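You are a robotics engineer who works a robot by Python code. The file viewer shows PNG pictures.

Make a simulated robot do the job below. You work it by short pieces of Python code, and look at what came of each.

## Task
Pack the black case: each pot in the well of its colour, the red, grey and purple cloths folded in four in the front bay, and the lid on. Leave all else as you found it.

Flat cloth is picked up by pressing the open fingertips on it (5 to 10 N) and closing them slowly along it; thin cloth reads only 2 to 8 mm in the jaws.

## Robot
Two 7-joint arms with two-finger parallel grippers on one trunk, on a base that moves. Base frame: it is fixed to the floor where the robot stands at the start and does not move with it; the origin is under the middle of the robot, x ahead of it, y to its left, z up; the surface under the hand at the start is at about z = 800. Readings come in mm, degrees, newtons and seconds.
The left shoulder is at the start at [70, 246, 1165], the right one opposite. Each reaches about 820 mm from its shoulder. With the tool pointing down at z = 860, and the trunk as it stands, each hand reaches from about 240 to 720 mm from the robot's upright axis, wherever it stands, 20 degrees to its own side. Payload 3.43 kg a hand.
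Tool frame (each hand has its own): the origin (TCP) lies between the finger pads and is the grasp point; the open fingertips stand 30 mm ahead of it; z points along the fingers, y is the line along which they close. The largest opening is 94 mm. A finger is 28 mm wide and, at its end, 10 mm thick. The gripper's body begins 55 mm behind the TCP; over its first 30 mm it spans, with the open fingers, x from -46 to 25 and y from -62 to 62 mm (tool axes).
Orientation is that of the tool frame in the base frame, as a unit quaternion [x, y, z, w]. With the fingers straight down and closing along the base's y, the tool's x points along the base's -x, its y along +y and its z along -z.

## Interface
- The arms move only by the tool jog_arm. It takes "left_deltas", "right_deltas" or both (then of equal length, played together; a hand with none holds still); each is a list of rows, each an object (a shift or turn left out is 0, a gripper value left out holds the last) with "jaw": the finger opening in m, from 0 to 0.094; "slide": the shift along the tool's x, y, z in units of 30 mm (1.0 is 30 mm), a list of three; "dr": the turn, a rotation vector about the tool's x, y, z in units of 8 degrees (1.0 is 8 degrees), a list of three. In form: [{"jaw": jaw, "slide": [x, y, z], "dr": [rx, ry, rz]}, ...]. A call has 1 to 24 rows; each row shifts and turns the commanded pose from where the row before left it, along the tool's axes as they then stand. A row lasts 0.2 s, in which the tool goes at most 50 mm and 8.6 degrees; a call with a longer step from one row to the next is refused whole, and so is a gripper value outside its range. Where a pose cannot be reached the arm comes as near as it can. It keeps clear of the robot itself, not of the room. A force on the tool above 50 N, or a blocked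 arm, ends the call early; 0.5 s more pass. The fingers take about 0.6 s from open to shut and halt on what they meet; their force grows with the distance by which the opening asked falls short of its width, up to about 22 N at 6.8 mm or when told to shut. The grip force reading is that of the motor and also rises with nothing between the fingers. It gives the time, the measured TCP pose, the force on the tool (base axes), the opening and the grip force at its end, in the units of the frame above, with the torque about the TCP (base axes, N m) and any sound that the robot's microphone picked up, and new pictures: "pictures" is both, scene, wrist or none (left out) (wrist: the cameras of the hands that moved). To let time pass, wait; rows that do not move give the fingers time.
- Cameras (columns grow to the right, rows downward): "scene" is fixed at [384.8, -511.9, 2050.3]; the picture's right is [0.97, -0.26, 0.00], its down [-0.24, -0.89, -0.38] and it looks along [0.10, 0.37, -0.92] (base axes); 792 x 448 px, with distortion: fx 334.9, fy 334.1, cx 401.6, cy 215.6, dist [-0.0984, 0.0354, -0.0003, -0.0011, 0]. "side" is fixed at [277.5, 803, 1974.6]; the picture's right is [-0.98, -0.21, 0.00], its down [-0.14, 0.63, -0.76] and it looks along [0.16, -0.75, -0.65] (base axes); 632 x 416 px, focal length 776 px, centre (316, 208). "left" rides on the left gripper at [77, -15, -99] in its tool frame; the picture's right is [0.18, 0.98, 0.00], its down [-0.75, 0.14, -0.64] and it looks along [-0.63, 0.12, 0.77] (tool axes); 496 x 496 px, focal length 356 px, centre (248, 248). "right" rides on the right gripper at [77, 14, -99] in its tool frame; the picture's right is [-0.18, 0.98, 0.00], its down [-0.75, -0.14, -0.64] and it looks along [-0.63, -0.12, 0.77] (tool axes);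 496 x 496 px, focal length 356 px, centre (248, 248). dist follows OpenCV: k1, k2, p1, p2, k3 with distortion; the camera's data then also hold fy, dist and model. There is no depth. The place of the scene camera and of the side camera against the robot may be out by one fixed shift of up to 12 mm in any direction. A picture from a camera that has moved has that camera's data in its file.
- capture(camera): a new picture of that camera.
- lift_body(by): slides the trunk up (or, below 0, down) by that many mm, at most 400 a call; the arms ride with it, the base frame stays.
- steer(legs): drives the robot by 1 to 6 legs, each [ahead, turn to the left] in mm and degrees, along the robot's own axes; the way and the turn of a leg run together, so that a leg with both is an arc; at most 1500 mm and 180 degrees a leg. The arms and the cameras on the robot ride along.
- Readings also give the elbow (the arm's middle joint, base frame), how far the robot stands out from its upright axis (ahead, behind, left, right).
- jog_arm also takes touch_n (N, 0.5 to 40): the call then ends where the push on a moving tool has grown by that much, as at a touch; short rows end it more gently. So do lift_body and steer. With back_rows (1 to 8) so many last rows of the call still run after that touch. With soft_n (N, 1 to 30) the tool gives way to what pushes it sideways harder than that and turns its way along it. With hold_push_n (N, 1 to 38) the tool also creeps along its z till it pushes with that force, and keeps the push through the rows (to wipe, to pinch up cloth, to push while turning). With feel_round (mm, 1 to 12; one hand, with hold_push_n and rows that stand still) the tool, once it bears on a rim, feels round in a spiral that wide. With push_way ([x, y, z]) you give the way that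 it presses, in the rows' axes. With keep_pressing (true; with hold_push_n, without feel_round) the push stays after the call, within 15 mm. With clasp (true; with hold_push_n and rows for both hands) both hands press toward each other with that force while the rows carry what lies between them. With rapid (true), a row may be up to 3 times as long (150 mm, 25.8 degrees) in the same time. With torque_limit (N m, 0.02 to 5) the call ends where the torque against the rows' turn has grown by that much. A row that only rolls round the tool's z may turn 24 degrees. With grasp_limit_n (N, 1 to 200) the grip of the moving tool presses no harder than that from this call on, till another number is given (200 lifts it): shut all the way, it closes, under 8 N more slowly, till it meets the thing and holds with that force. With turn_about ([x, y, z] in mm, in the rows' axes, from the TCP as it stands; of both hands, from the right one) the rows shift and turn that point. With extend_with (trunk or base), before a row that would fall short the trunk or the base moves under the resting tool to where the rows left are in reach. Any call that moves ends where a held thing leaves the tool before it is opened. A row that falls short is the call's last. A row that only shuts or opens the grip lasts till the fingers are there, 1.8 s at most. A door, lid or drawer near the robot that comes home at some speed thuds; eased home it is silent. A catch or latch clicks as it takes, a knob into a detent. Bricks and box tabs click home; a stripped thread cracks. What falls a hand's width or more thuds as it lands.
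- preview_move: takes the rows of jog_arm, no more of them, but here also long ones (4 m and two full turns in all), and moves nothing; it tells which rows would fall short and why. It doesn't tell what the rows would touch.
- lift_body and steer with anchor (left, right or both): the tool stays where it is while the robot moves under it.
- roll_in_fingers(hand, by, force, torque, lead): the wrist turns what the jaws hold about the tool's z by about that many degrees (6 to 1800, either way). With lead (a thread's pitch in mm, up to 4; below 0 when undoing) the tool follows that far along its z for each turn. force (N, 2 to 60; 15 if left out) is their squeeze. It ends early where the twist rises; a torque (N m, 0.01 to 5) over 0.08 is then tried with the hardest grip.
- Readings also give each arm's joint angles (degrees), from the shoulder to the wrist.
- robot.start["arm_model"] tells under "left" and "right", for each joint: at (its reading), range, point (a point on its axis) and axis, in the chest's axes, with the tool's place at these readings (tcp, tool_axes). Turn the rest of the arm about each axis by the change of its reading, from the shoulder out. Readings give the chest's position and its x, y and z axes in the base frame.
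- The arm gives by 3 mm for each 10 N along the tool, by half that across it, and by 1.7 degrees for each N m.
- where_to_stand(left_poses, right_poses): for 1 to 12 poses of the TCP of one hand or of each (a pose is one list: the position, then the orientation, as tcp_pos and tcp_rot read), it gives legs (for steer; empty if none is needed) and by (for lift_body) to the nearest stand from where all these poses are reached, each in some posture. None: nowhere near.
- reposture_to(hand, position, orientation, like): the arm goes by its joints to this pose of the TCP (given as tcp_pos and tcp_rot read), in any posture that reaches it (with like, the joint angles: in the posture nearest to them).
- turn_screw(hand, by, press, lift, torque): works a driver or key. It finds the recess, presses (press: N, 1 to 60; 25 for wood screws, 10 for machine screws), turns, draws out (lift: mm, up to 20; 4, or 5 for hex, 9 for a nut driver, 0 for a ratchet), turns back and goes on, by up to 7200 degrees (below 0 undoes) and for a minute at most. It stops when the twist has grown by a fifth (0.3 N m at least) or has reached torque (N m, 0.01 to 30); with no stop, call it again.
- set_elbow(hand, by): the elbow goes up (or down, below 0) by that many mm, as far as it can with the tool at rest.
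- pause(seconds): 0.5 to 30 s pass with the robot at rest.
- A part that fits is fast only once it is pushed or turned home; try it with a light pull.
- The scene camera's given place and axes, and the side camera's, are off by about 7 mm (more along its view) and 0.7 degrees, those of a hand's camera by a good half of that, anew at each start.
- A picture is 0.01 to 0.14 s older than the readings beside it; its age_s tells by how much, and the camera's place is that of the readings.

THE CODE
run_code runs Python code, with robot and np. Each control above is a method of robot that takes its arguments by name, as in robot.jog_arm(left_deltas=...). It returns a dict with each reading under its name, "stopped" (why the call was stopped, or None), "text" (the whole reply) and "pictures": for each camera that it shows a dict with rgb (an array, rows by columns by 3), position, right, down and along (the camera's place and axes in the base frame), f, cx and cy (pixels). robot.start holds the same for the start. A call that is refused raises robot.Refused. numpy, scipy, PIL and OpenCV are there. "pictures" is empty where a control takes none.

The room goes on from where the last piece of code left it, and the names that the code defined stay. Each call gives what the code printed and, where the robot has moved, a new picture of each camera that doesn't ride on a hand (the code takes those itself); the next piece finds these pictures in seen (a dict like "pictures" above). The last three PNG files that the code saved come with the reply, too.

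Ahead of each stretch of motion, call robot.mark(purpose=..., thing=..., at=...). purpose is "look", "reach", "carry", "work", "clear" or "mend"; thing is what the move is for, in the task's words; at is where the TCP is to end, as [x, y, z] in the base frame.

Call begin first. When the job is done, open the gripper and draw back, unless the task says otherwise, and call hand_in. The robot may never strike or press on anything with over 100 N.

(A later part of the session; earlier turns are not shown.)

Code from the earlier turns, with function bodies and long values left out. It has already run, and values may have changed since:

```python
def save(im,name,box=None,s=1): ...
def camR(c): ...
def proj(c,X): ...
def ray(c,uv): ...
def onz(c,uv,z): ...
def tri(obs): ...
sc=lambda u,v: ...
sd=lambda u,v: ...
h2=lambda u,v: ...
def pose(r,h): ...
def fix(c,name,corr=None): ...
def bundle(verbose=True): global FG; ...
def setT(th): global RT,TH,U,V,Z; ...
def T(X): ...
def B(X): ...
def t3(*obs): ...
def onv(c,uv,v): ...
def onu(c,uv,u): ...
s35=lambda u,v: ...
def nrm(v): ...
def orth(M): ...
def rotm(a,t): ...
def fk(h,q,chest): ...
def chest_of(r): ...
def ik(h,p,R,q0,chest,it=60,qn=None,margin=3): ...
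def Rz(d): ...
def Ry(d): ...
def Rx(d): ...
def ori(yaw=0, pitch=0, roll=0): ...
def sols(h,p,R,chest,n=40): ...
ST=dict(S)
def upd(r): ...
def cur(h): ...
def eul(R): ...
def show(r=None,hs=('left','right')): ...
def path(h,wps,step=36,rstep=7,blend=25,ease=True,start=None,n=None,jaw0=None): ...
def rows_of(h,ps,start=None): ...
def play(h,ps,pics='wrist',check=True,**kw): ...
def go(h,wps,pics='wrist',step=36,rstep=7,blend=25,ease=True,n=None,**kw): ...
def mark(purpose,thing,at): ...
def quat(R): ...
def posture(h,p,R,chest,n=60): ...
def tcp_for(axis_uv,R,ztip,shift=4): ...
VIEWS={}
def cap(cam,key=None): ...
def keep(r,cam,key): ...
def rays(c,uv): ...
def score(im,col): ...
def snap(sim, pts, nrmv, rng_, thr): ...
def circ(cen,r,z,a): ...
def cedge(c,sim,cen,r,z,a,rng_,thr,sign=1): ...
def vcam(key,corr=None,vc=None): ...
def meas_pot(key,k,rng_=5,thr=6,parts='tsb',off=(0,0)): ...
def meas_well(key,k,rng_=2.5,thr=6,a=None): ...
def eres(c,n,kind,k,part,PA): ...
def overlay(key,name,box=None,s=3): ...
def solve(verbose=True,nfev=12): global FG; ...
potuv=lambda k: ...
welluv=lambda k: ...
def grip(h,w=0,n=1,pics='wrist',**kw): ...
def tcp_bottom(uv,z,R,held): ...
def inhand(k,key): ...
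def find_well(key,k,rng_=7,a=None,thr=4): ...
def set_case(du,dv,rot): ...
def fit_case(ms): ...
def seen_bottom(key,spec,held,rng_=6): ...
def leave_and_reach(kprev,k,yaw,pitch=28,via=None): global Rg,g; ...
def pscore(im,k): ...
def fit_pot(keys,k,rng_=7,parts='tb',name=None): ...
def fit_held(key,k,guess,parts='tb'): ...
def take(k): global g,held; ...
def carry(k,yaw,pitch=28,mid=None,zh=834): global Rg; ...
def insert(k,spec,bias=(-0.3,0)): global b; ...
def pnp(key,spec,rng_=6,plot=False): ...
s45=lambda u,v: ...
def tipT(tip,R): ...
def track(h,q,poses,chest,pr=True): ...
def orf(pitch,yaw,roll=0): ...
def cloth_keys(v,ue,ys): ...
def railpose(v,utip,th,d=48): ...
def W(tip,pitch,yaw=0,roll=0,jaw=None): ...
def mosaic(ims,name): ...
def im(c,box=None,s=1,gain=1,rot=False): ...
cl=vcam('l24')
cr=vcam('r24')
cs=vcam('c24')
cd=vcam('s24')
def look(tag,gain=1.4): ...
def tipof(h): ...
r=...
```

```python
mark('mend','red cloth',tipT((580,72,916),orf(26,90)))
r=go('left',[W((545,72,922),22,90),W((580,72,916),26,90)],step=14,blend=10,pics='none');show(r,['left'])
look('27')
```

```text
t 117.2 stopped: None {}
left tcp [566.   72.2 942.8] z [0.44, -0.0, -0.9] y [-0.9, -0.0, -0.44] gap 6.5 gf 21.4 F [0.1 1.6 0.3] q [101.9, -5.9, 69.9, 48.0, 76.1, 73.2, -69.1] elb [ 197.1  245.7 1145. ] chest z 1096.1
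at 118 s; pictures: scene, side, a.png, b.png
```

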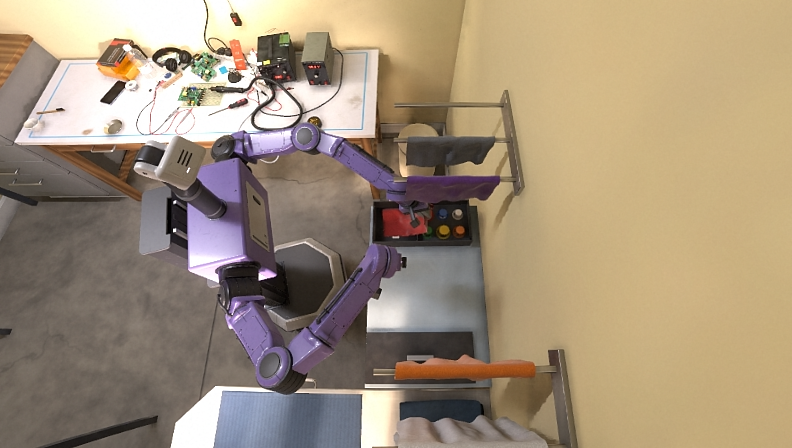

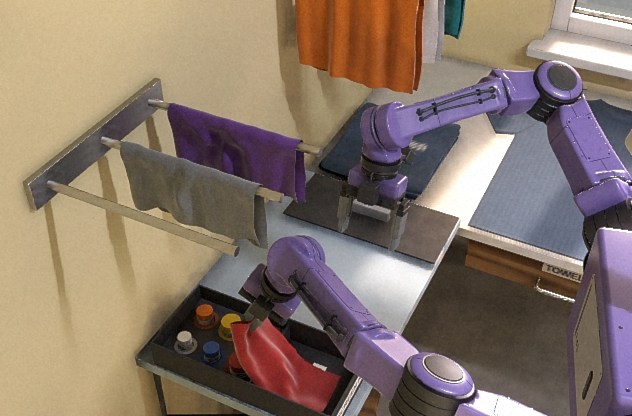

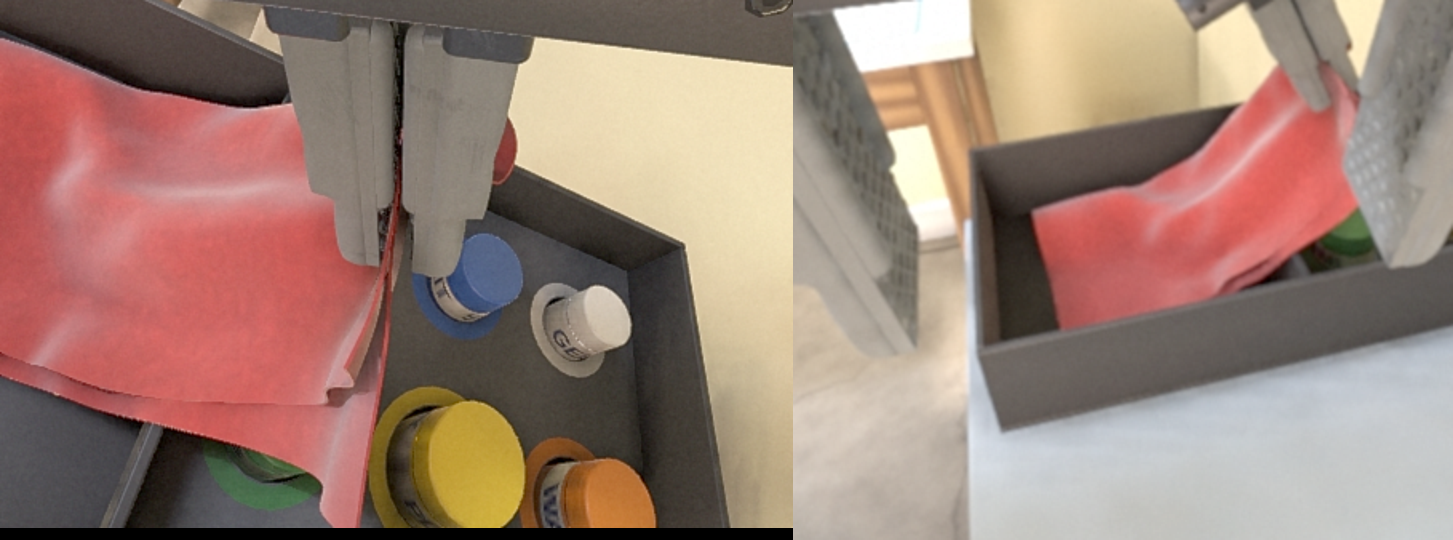

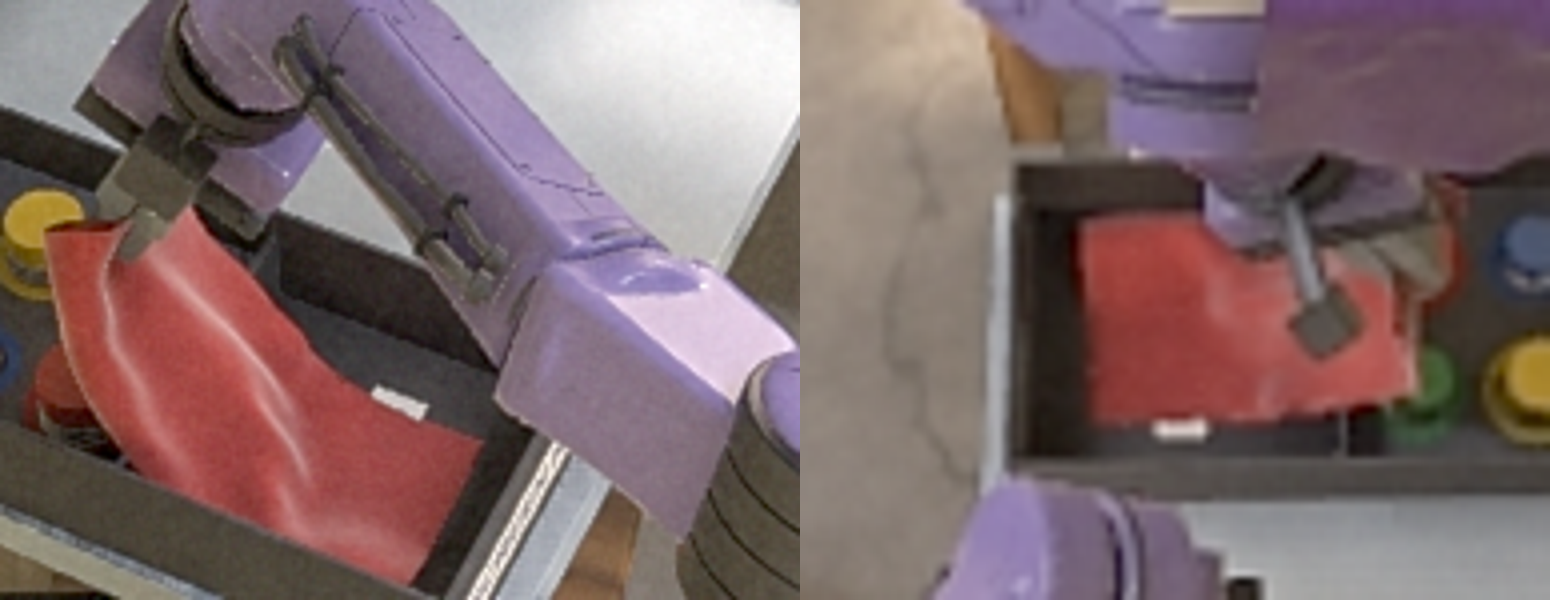

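```python
def lpx(x,y): return (496-x/1.6,330-y/1.6)
def rpx(x,y): return (430-(x-793)/2,330-y/2)
def spx(x,y): return (220+x/4,266+y/4)
def cpx(x,y): return (345+(x-800)/7.5,180+y/7.5)
print('tail hem',t3((vcam('s27'),spx(484,441)),(vcam('c27'),cpx(1096,420))),T(onz(vcam('s27'),spx(484,441),806)))
print('tail fold',t3((vcam('r27'),rpx(1033,212)),(vcam('c27'),cpx(1080,217))),T(onz(vcam('r27'),rpx(1033,212),815)))
mark('work','red cloth',tipT((440,74,830),orf(42,90)))
r=go('left',[W((548,73,912),26,90),W((520,74,902),28,90),W((492,75,884),32,90)],step=14,blend=10,pics='none');show(r,['left'])
look('28')
```

```text
tail hem (array([417.2,  29.2, 803.6]), [array([-0.9, -0.1]), array([-0.4,  0.1])]) [414.9  30.4 806. ]
tail fold (array([408.7, 141.3, 810.6]), [array([-0.2,  0. ]), array([-0.1, -0. ])]) [408.6 135.8 815. ]
t 120.2 stopped: None {}
left tcp [476.6  75.8 909.9] z [0.53, -0.0, -0.85] y [-0.85, -0.0, -0.53] gap 6.5 gf 21.9 F [0.9 1.7 1.1] q [108.1, 10.1, 65.3, 87.6, 60.4, 65.1, -36.9] elb [ 175.   323.7 1174. ] chest z 1096.1
at 121 s; pictures: scene, side, a.png, b.png
```

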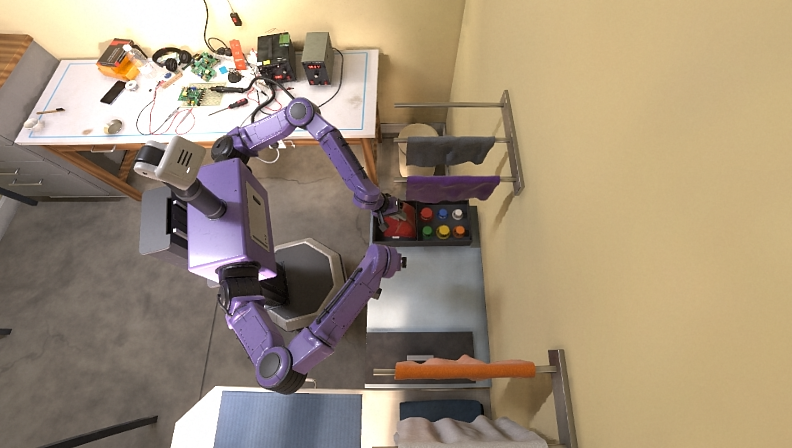

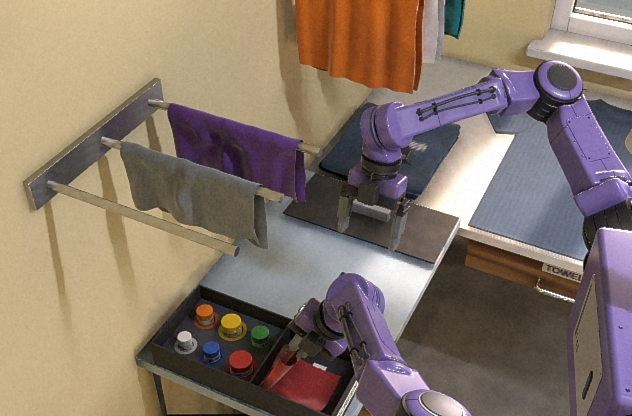

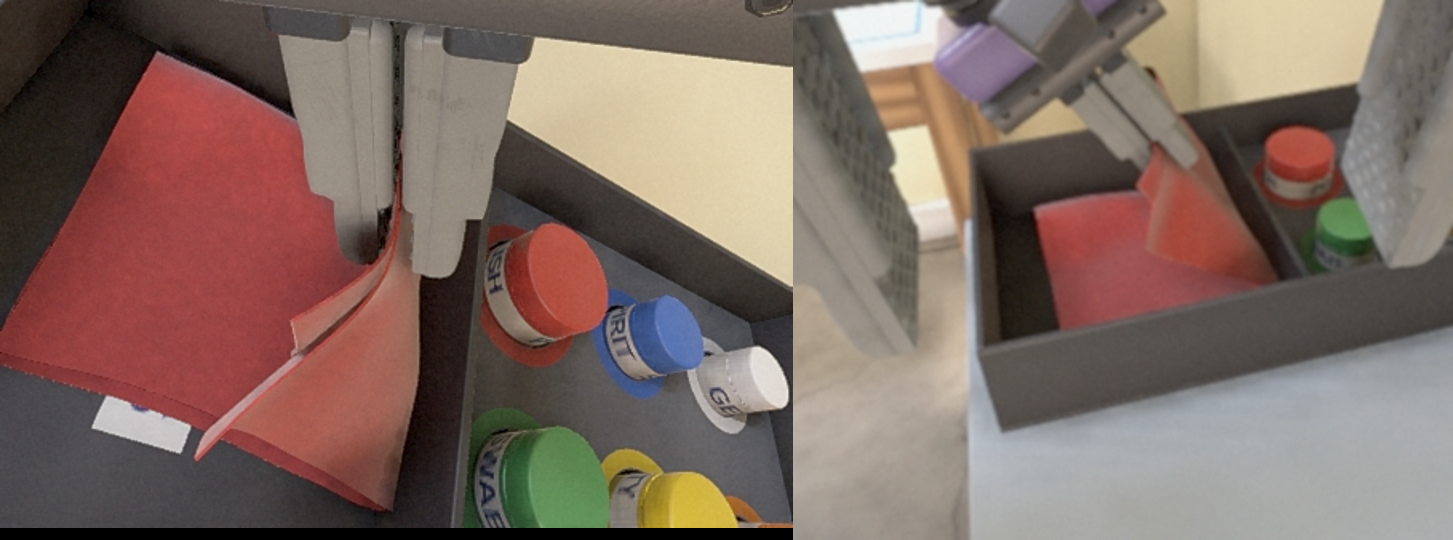

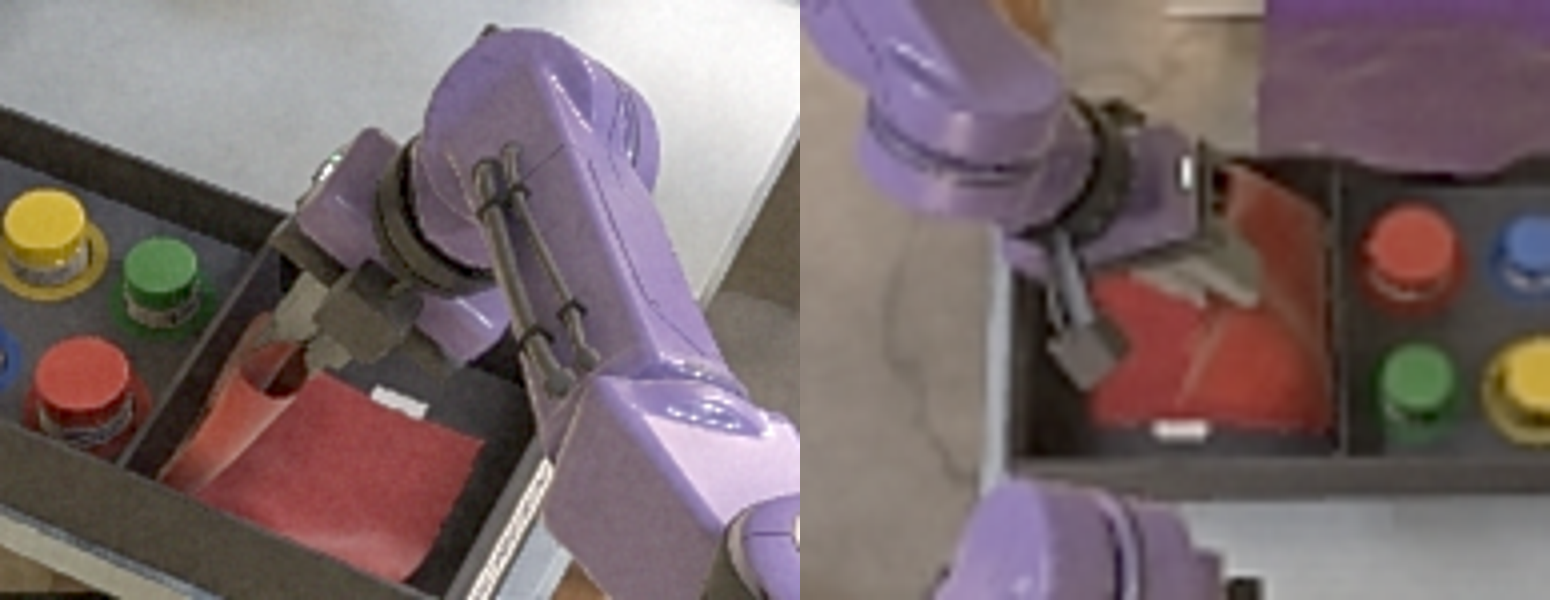

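```python
print('corner',t3((vcam('l28'),lpx(198,458)),(vcam('r28'),rpx(1147,255))),'fold hem',T(onz(vcam('l28'),lpx(390,510),806)))
r=go('left',[W((466,78,873),35,90),W((446,80,852),38,90),W((439,81,829),38,90)],step=11,blend=8,pics='none');show(r,['left'])
look('29')
```

```text
corner (array([463.7,  14.9, 873.6]), [array([3.2, 0.5]), array([-0.9,  0.4])]) fold hem [547.4  23.6 806. ]
t 126.8 stopped: None {}
left tcp [421.4  81.  852.7] z [0.62, 0.0, -0.79] y [-0.79, -0.0, -0.62] gap 6.5 gf 21.9 F [1.2 2.2 0.6] q [106.7, 13.6, 58.5, 104.1, 38.6, 63.4, -13.2] elb [ 170.   343.1 1164. ] chest z 1096.1
at 127 s; pictures: scene, side, a.png, b.png
```

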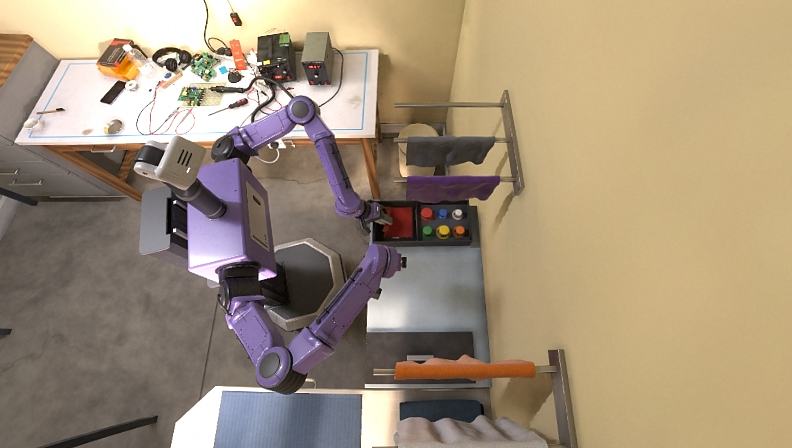

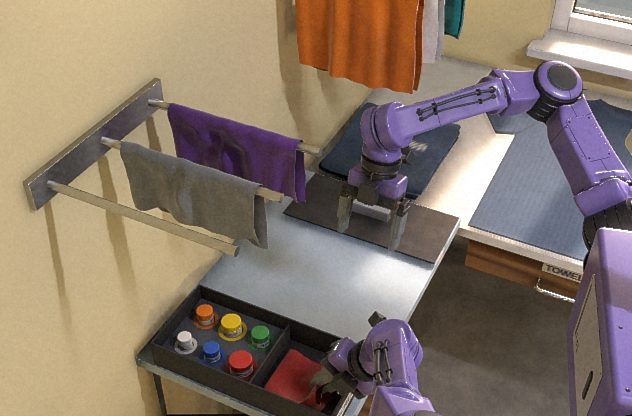

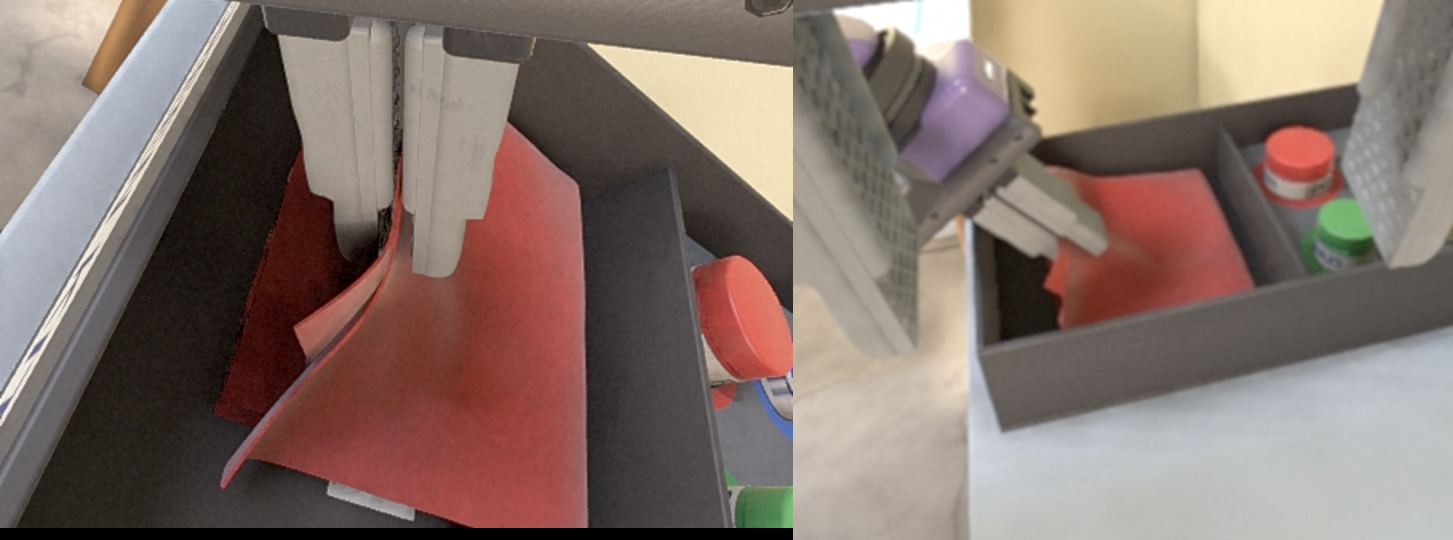

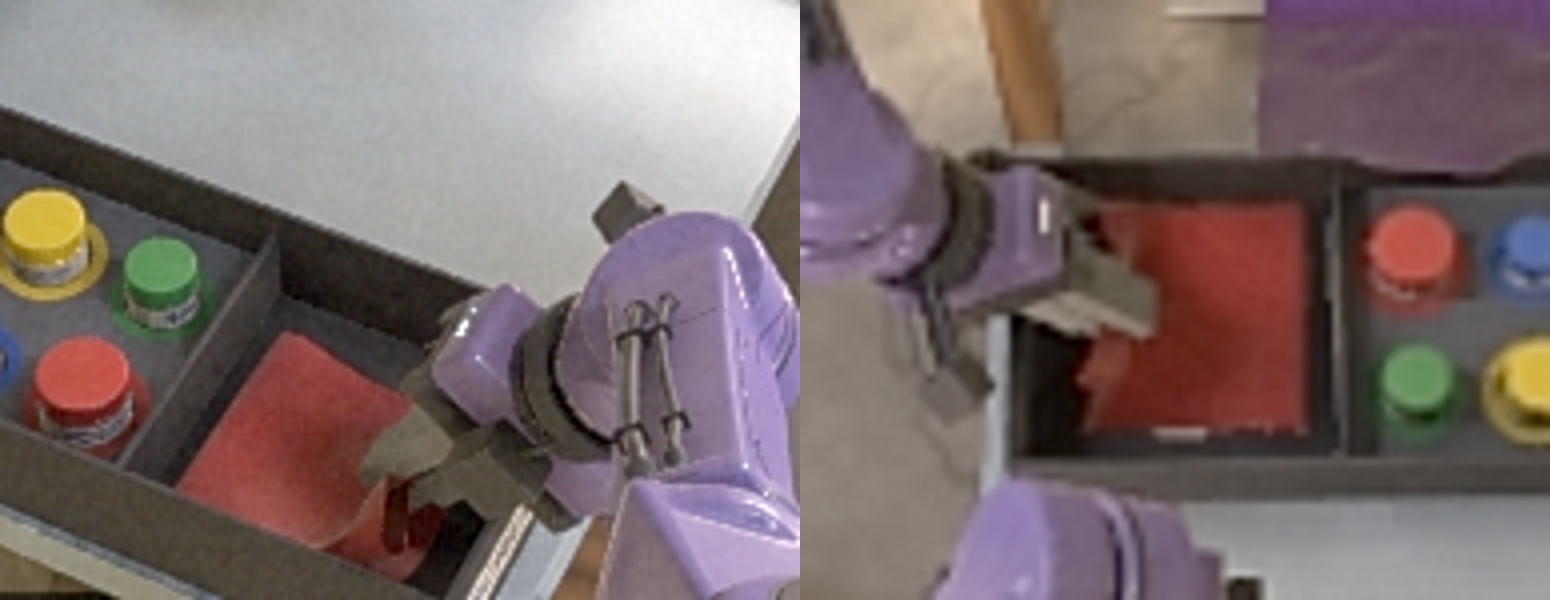

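```python
t=tipof('left');zt=T(cur('left')[1][:,2])
mark('clear','red cloth',tipT((390,85,925),orf(34,85)))
r=grip('left',18,pics='none')
r=go('left',[W(t-zt*40,38,90),W((392,85,915),35,86)],step=14,blend=10,pics='none');show(r,['left'])
look('30')
```

```text
t 130.3 stopped: None {}
left tcp [374.2  86.  938.9] z [0.58, -0.0, -0.82] y [-0.82, 0.07, -0.57] gap 18.5 gf 0.0 F [-0.2  1.8  0.6] q [119.7, 20.4, 63.4, 115.9, 51.9, 69.2, -24.1] elb [ 134.   366.8 1223. ] chest z 1096.1
at 130 s; pictures: scene, side, a.png, b.png
```

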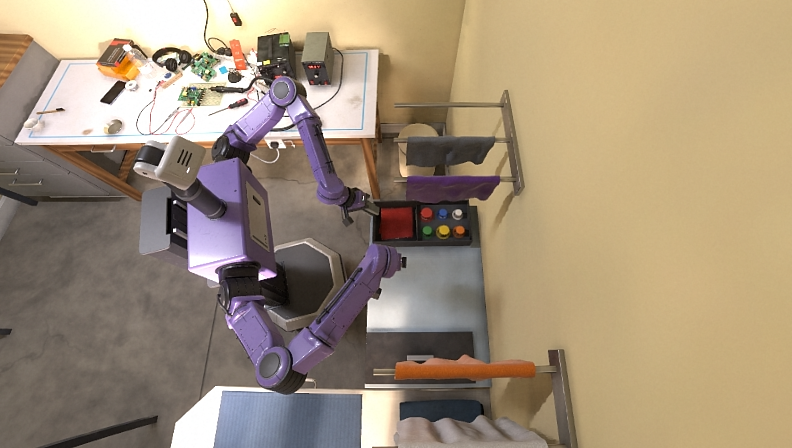

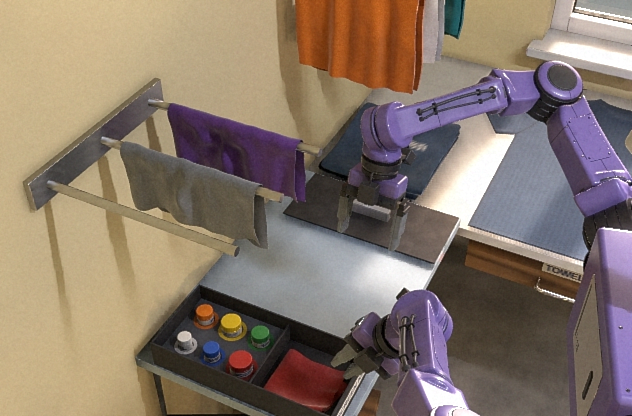

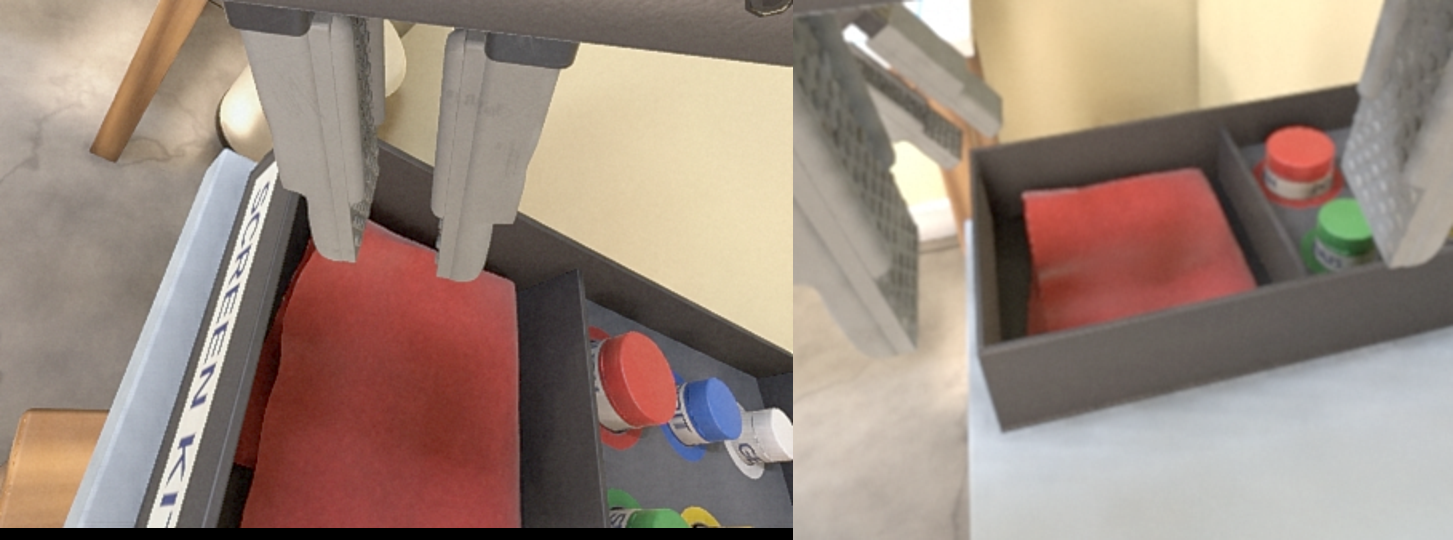

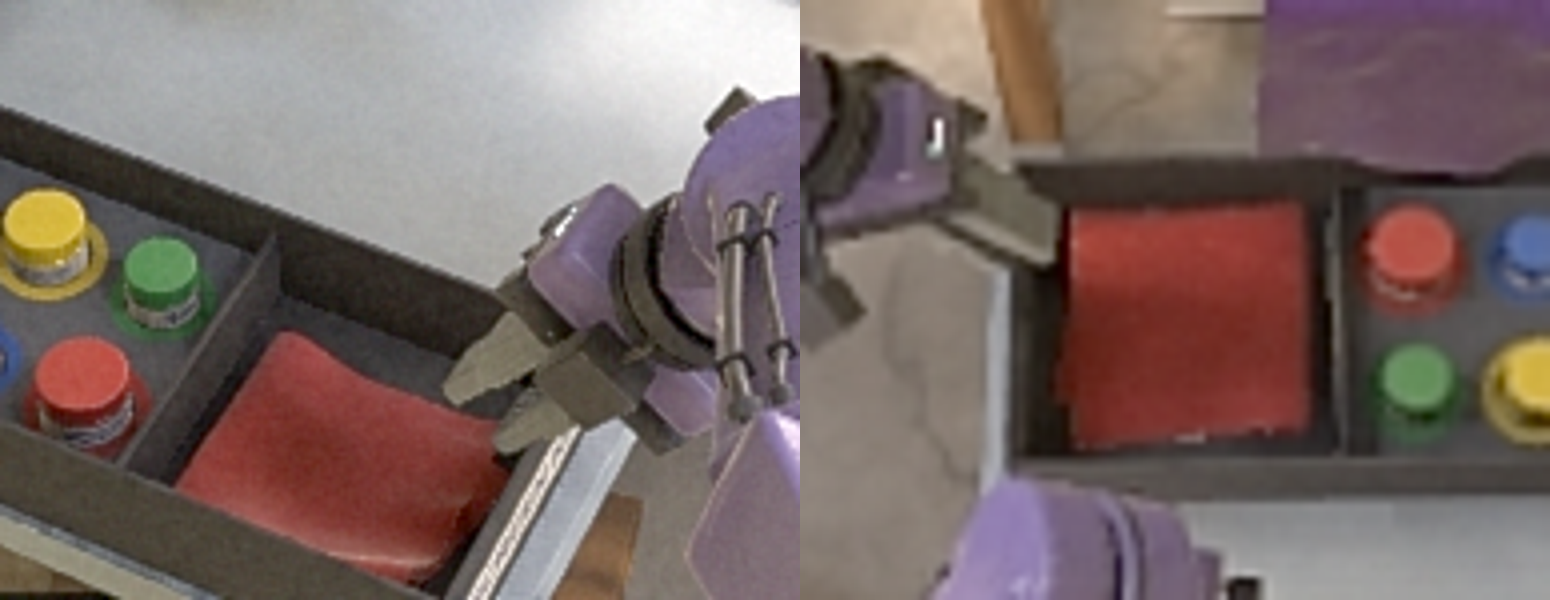

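```python
L,Rr_,S_,C_=[vcam(k+'30') for k in 'lrsc']
print('fold left',t3((L,lpx(514,283)),(Rr_,rpx(1200,168)),(C_,cpx(1300,202))))
print('fold right',t3((S_,spx(286,332)),(C_,cpx(1308,428))))
print('front left',t3((Rr_,rpx(1023,193)),(C_,cpx(1071,211))))
print('front right',T(onz(C_,cpx(1078,447),808)))
v=131.5;ue=506
mark('reach','grey cloth',railpose(v,ue+32,0)[0])
wp=[W((372,100,1010),45,62,0,30),W((385,125,1140),68,28,0,50),W((440,v,1228),86,3,0,60),W((480,v,1241),90,0,0,60)]
ps=path('left',wp,step=40,rstep=7.8,blend=35)
print(len(ps));out,w=track('left',np.array(ST['left_joint angles']),[(p,R) for p,R,j in ps[::2]],chest_of(ST),False);print(w,[o[3] for o in out][::2])
r=play('left',ps);show(r,['left'])
keep(r,'left','l31');save(VIEWS['l31']['rgb'],'a.png',(60,0,440,340),2.5)
```

```text
fold left (array([525.3, 146.5, 817.9]), [array([ 0.5, -1.3]), array([-0. ,  0.3]), array([-0. , -0.2])])
fold right (array([525.9,  20.6, 813.2]), [array([-1. , -0.2]), array([-0.5,  0.2])])
front left (array([405.4, 135.2, 832.5]), [array([-0.4,  0. ]), array([-0.1, -0. ])])
front right [410.   13.8 808. ]
16
0.0844076004220432 [array([ 257.2,   87.4, 1105.6]), array([ 208.6,  101.1, 1176.9]), array([ 184. ,  119.7, 1216.3]), array([ 210.8,  128. , 1239.1])]
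t 134.1 stopped: None {}
left tcp [ 449.6  132.1 1241.2] z [1.0, -0.0, -0.0] y [0.0, 1.0, -0.0] gap 60.0 gf 0.1 F [2.6 5.2 1.6] q [152.2, 23.2, 52.8, 114.1, 18.9, 58.7, -79.7] elb [  27.1  356.9 1332. ] chest z 1096.4
at 134 s; pictures: scene, side, a.png
```

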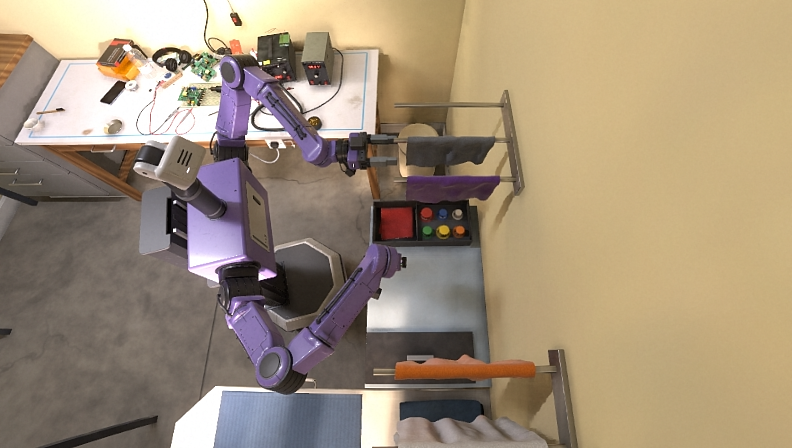

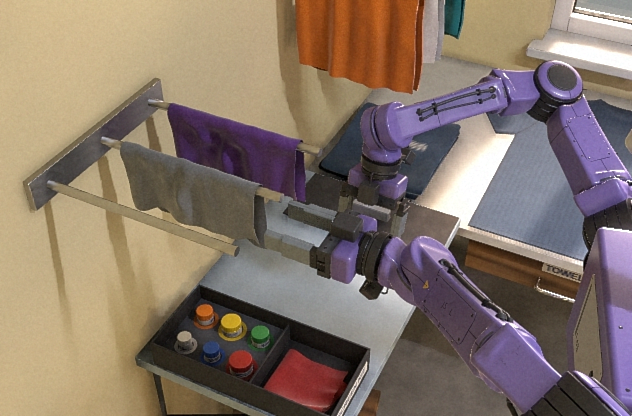

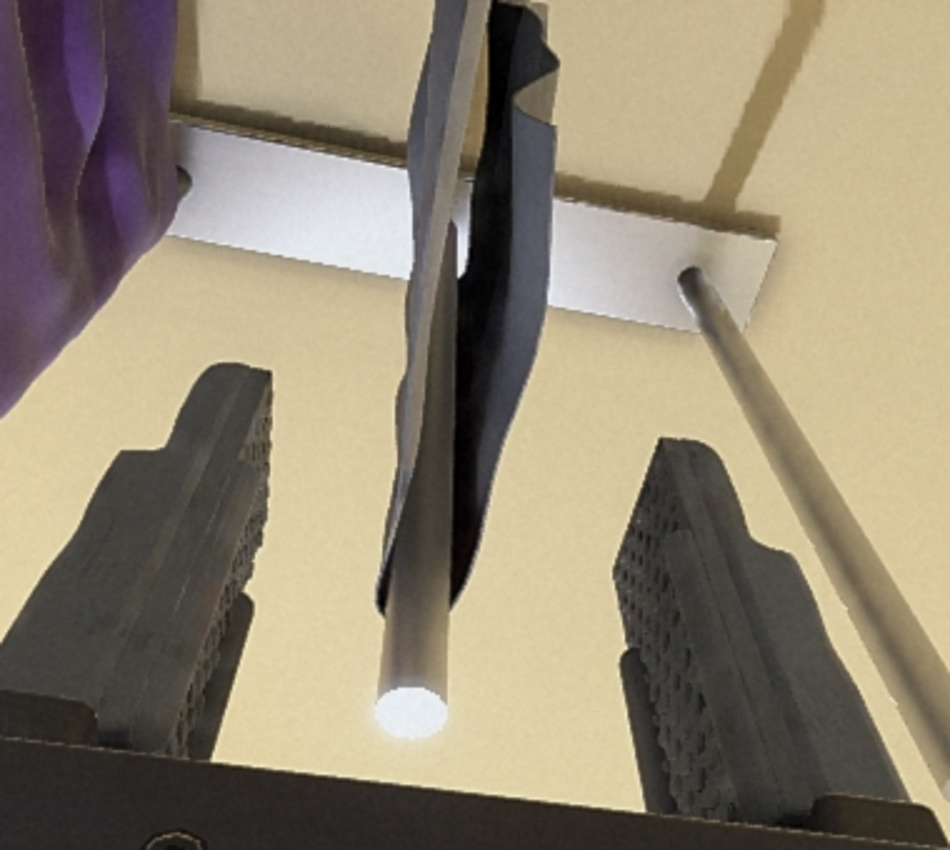

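```python
wp=[(*railpose(v,533,0),44),(*railpose(v,537,18),28),(*railpose(v,537,36),12)]
r=go('left',wp,step=20,rstep=6.5,blend=6,pics='none')
r=grip('left',0);show(r,['left']);keep(r,'left','l32');s32=cap('side')
assert 3<ST['left_finger_gap']<10
mark('carry','grey cloth',tipT((444,75,840),orf(40,90)))
wp=[W((492,v+13,1243),90,0,16),W((445,v,1243),89),W((395,v,1244),82),W((335,v,1247),70),W((285,v,1250),58),W((258,v,1245),46),W((262,v,1215),28,8)]
r=go('left',wp,step=24,rstep=6.5,blend=15,pics='none');show(r,['left'])
r=go('left',[W((275,112,1135),12,42),W((312,76,1012),6,90)],step=30,rstep=7,blend=25,pics='none');show(r,['left'])
look('33')
mosaic([im(VIEWS['l32'],(100,0,400,330),2),im(s32,(160,130,400,300),3.5)],'c.png')
```

```text
t 137.2 stopped: None {}
left tcp [ 507.1  159.5 1249.7] z [1.0, -0.0, 0.0] y [0.0, 0.81, 0.59] gap 6.0 gf 21.8 F [2.9 5.4 1.6] q [154.8, 13.8, 40.6, 102.0, 19.3, 43.3, -100.2] elb [  34.6  315.5 1345. ] chest z 1096.0
t 141.7 stopped: None {}
left tcp [ 248.2  130.8 1242.9] z [0.47, -0.0, -0.88] y [-0.12, 0.99, -0.07] gap 5.8 gf 21.1 F [-0.1  1.2  0.7] q [151.6, 36.6, 83.6, 108.6, 88.5, 107.2, -146.9] elb [  -9.1  405.5 1314. ] chest z 1095.6
t 145.2 stopped: None {}
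left tcp [ 309.3   76.4 1041.5] z [0.1, 0.0, -0.99] y [-0.99, -0.0, -0.1] gap 5.8 gf 22.6 F [ 0.6 -0.   0.1] q [127.7, 20.4, 74.9, 104.3, 90.2, 94.7, -55.4] elb [ 112.   360.2 1262. ] chest z 1095.6
at 146 s; pictures: scene, side, a.png, b.png, c.png
```

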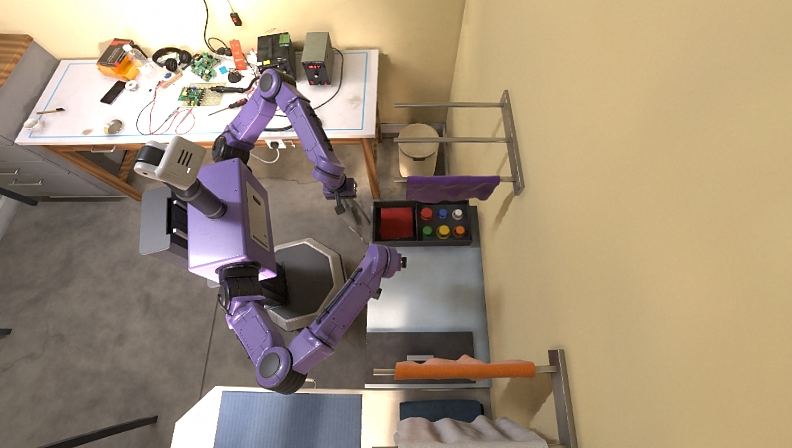

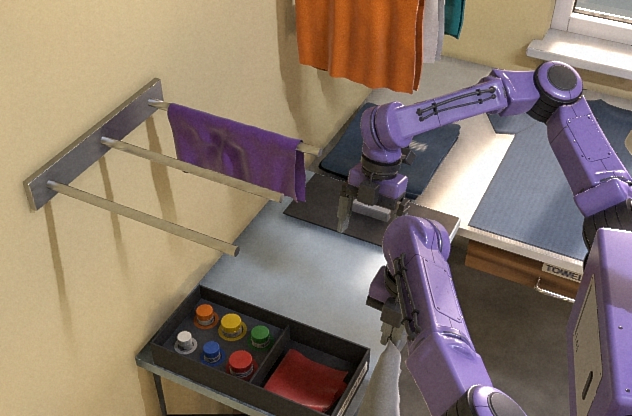

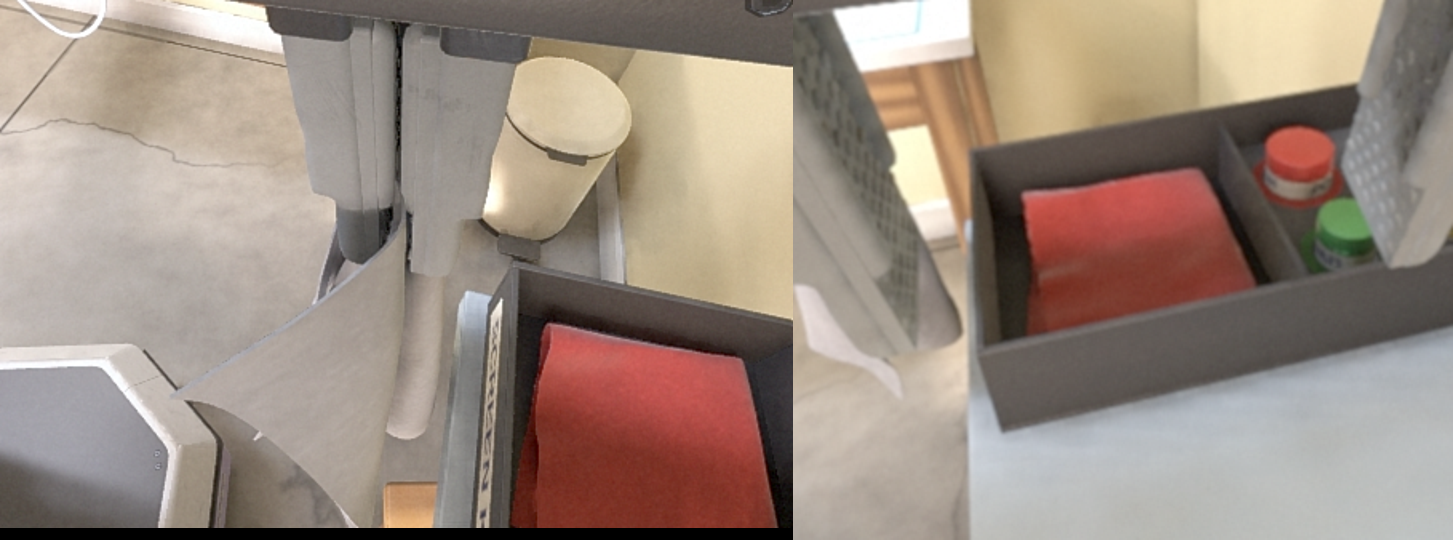

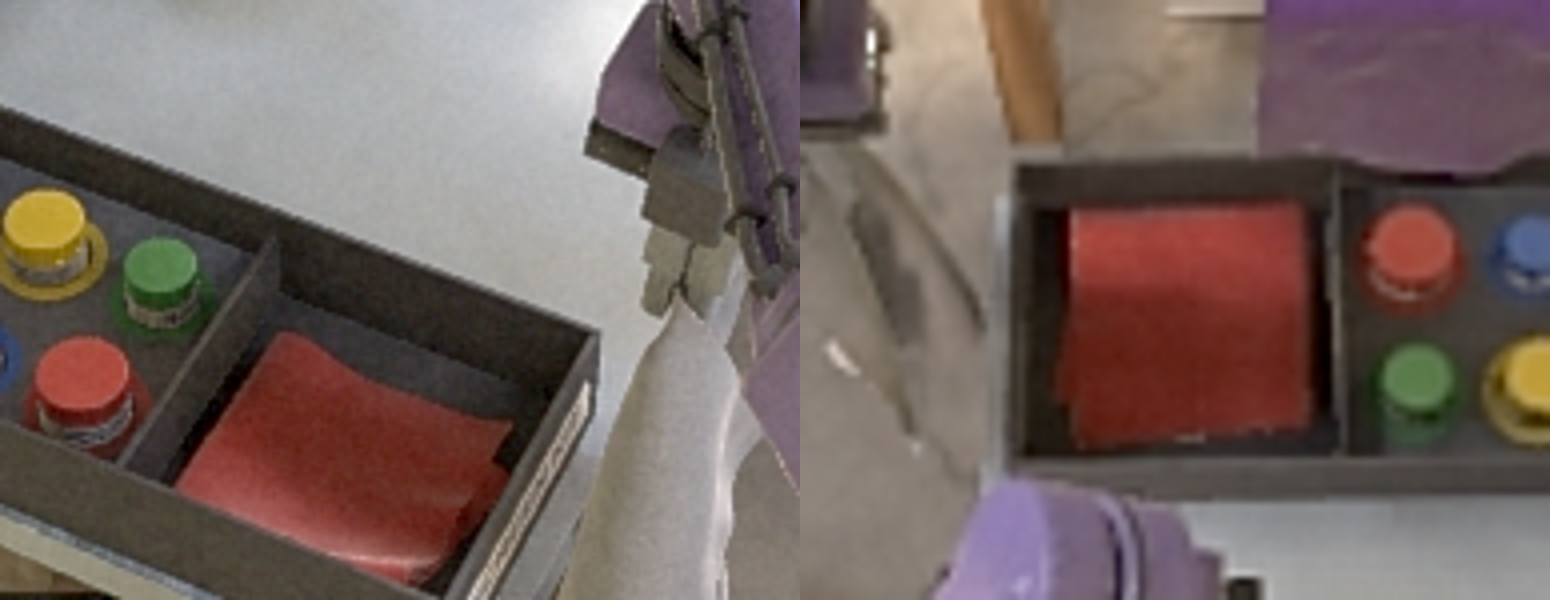

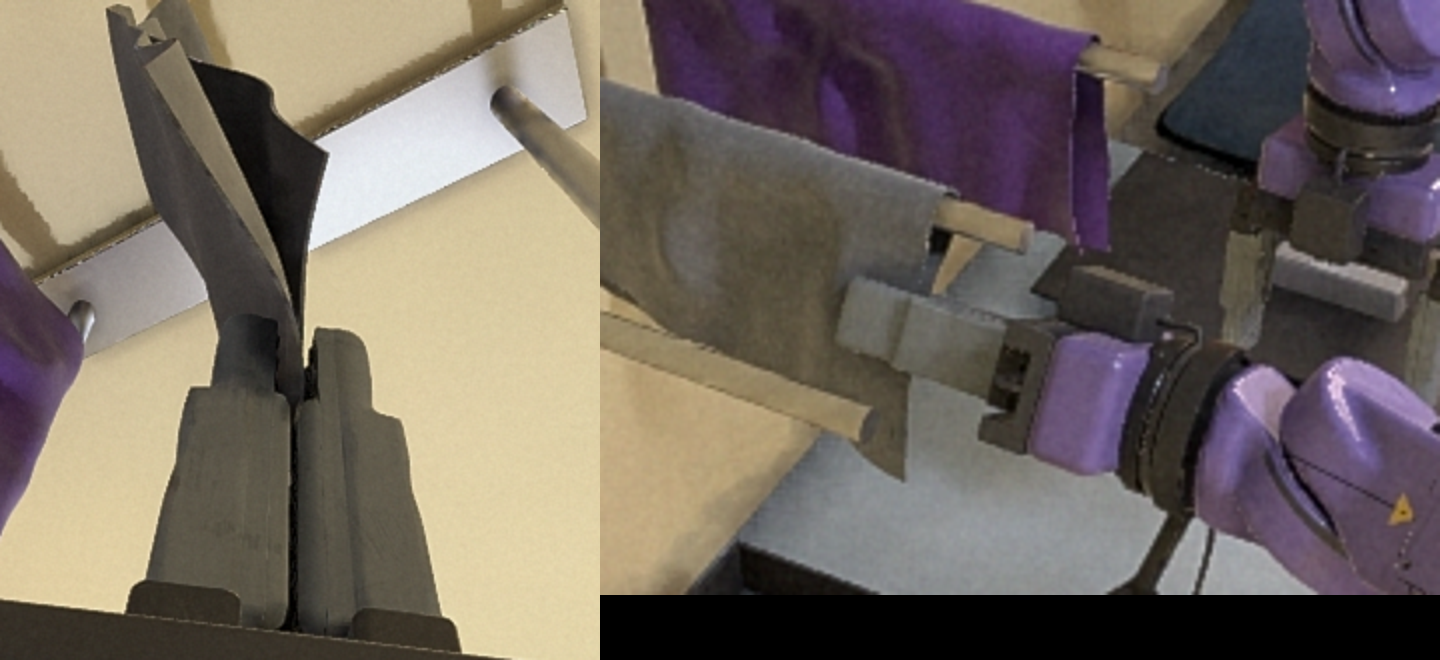

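```python
save(VIEWS['l33']['rgb'],'a.png',(170,0,440,300),4)
im(VIEWS['s33'],(340,290,440,416),9,1.2).save('b.png')
mosaic([im(VIEWS['c33'],(325,175,385,250),11,1.2),im(VIEWS['r33'],(320,110,496,330),3.7,1.2,True)],'c.png')
```

```text
at 146 s; pictures: a.png, b.png, c.png
```

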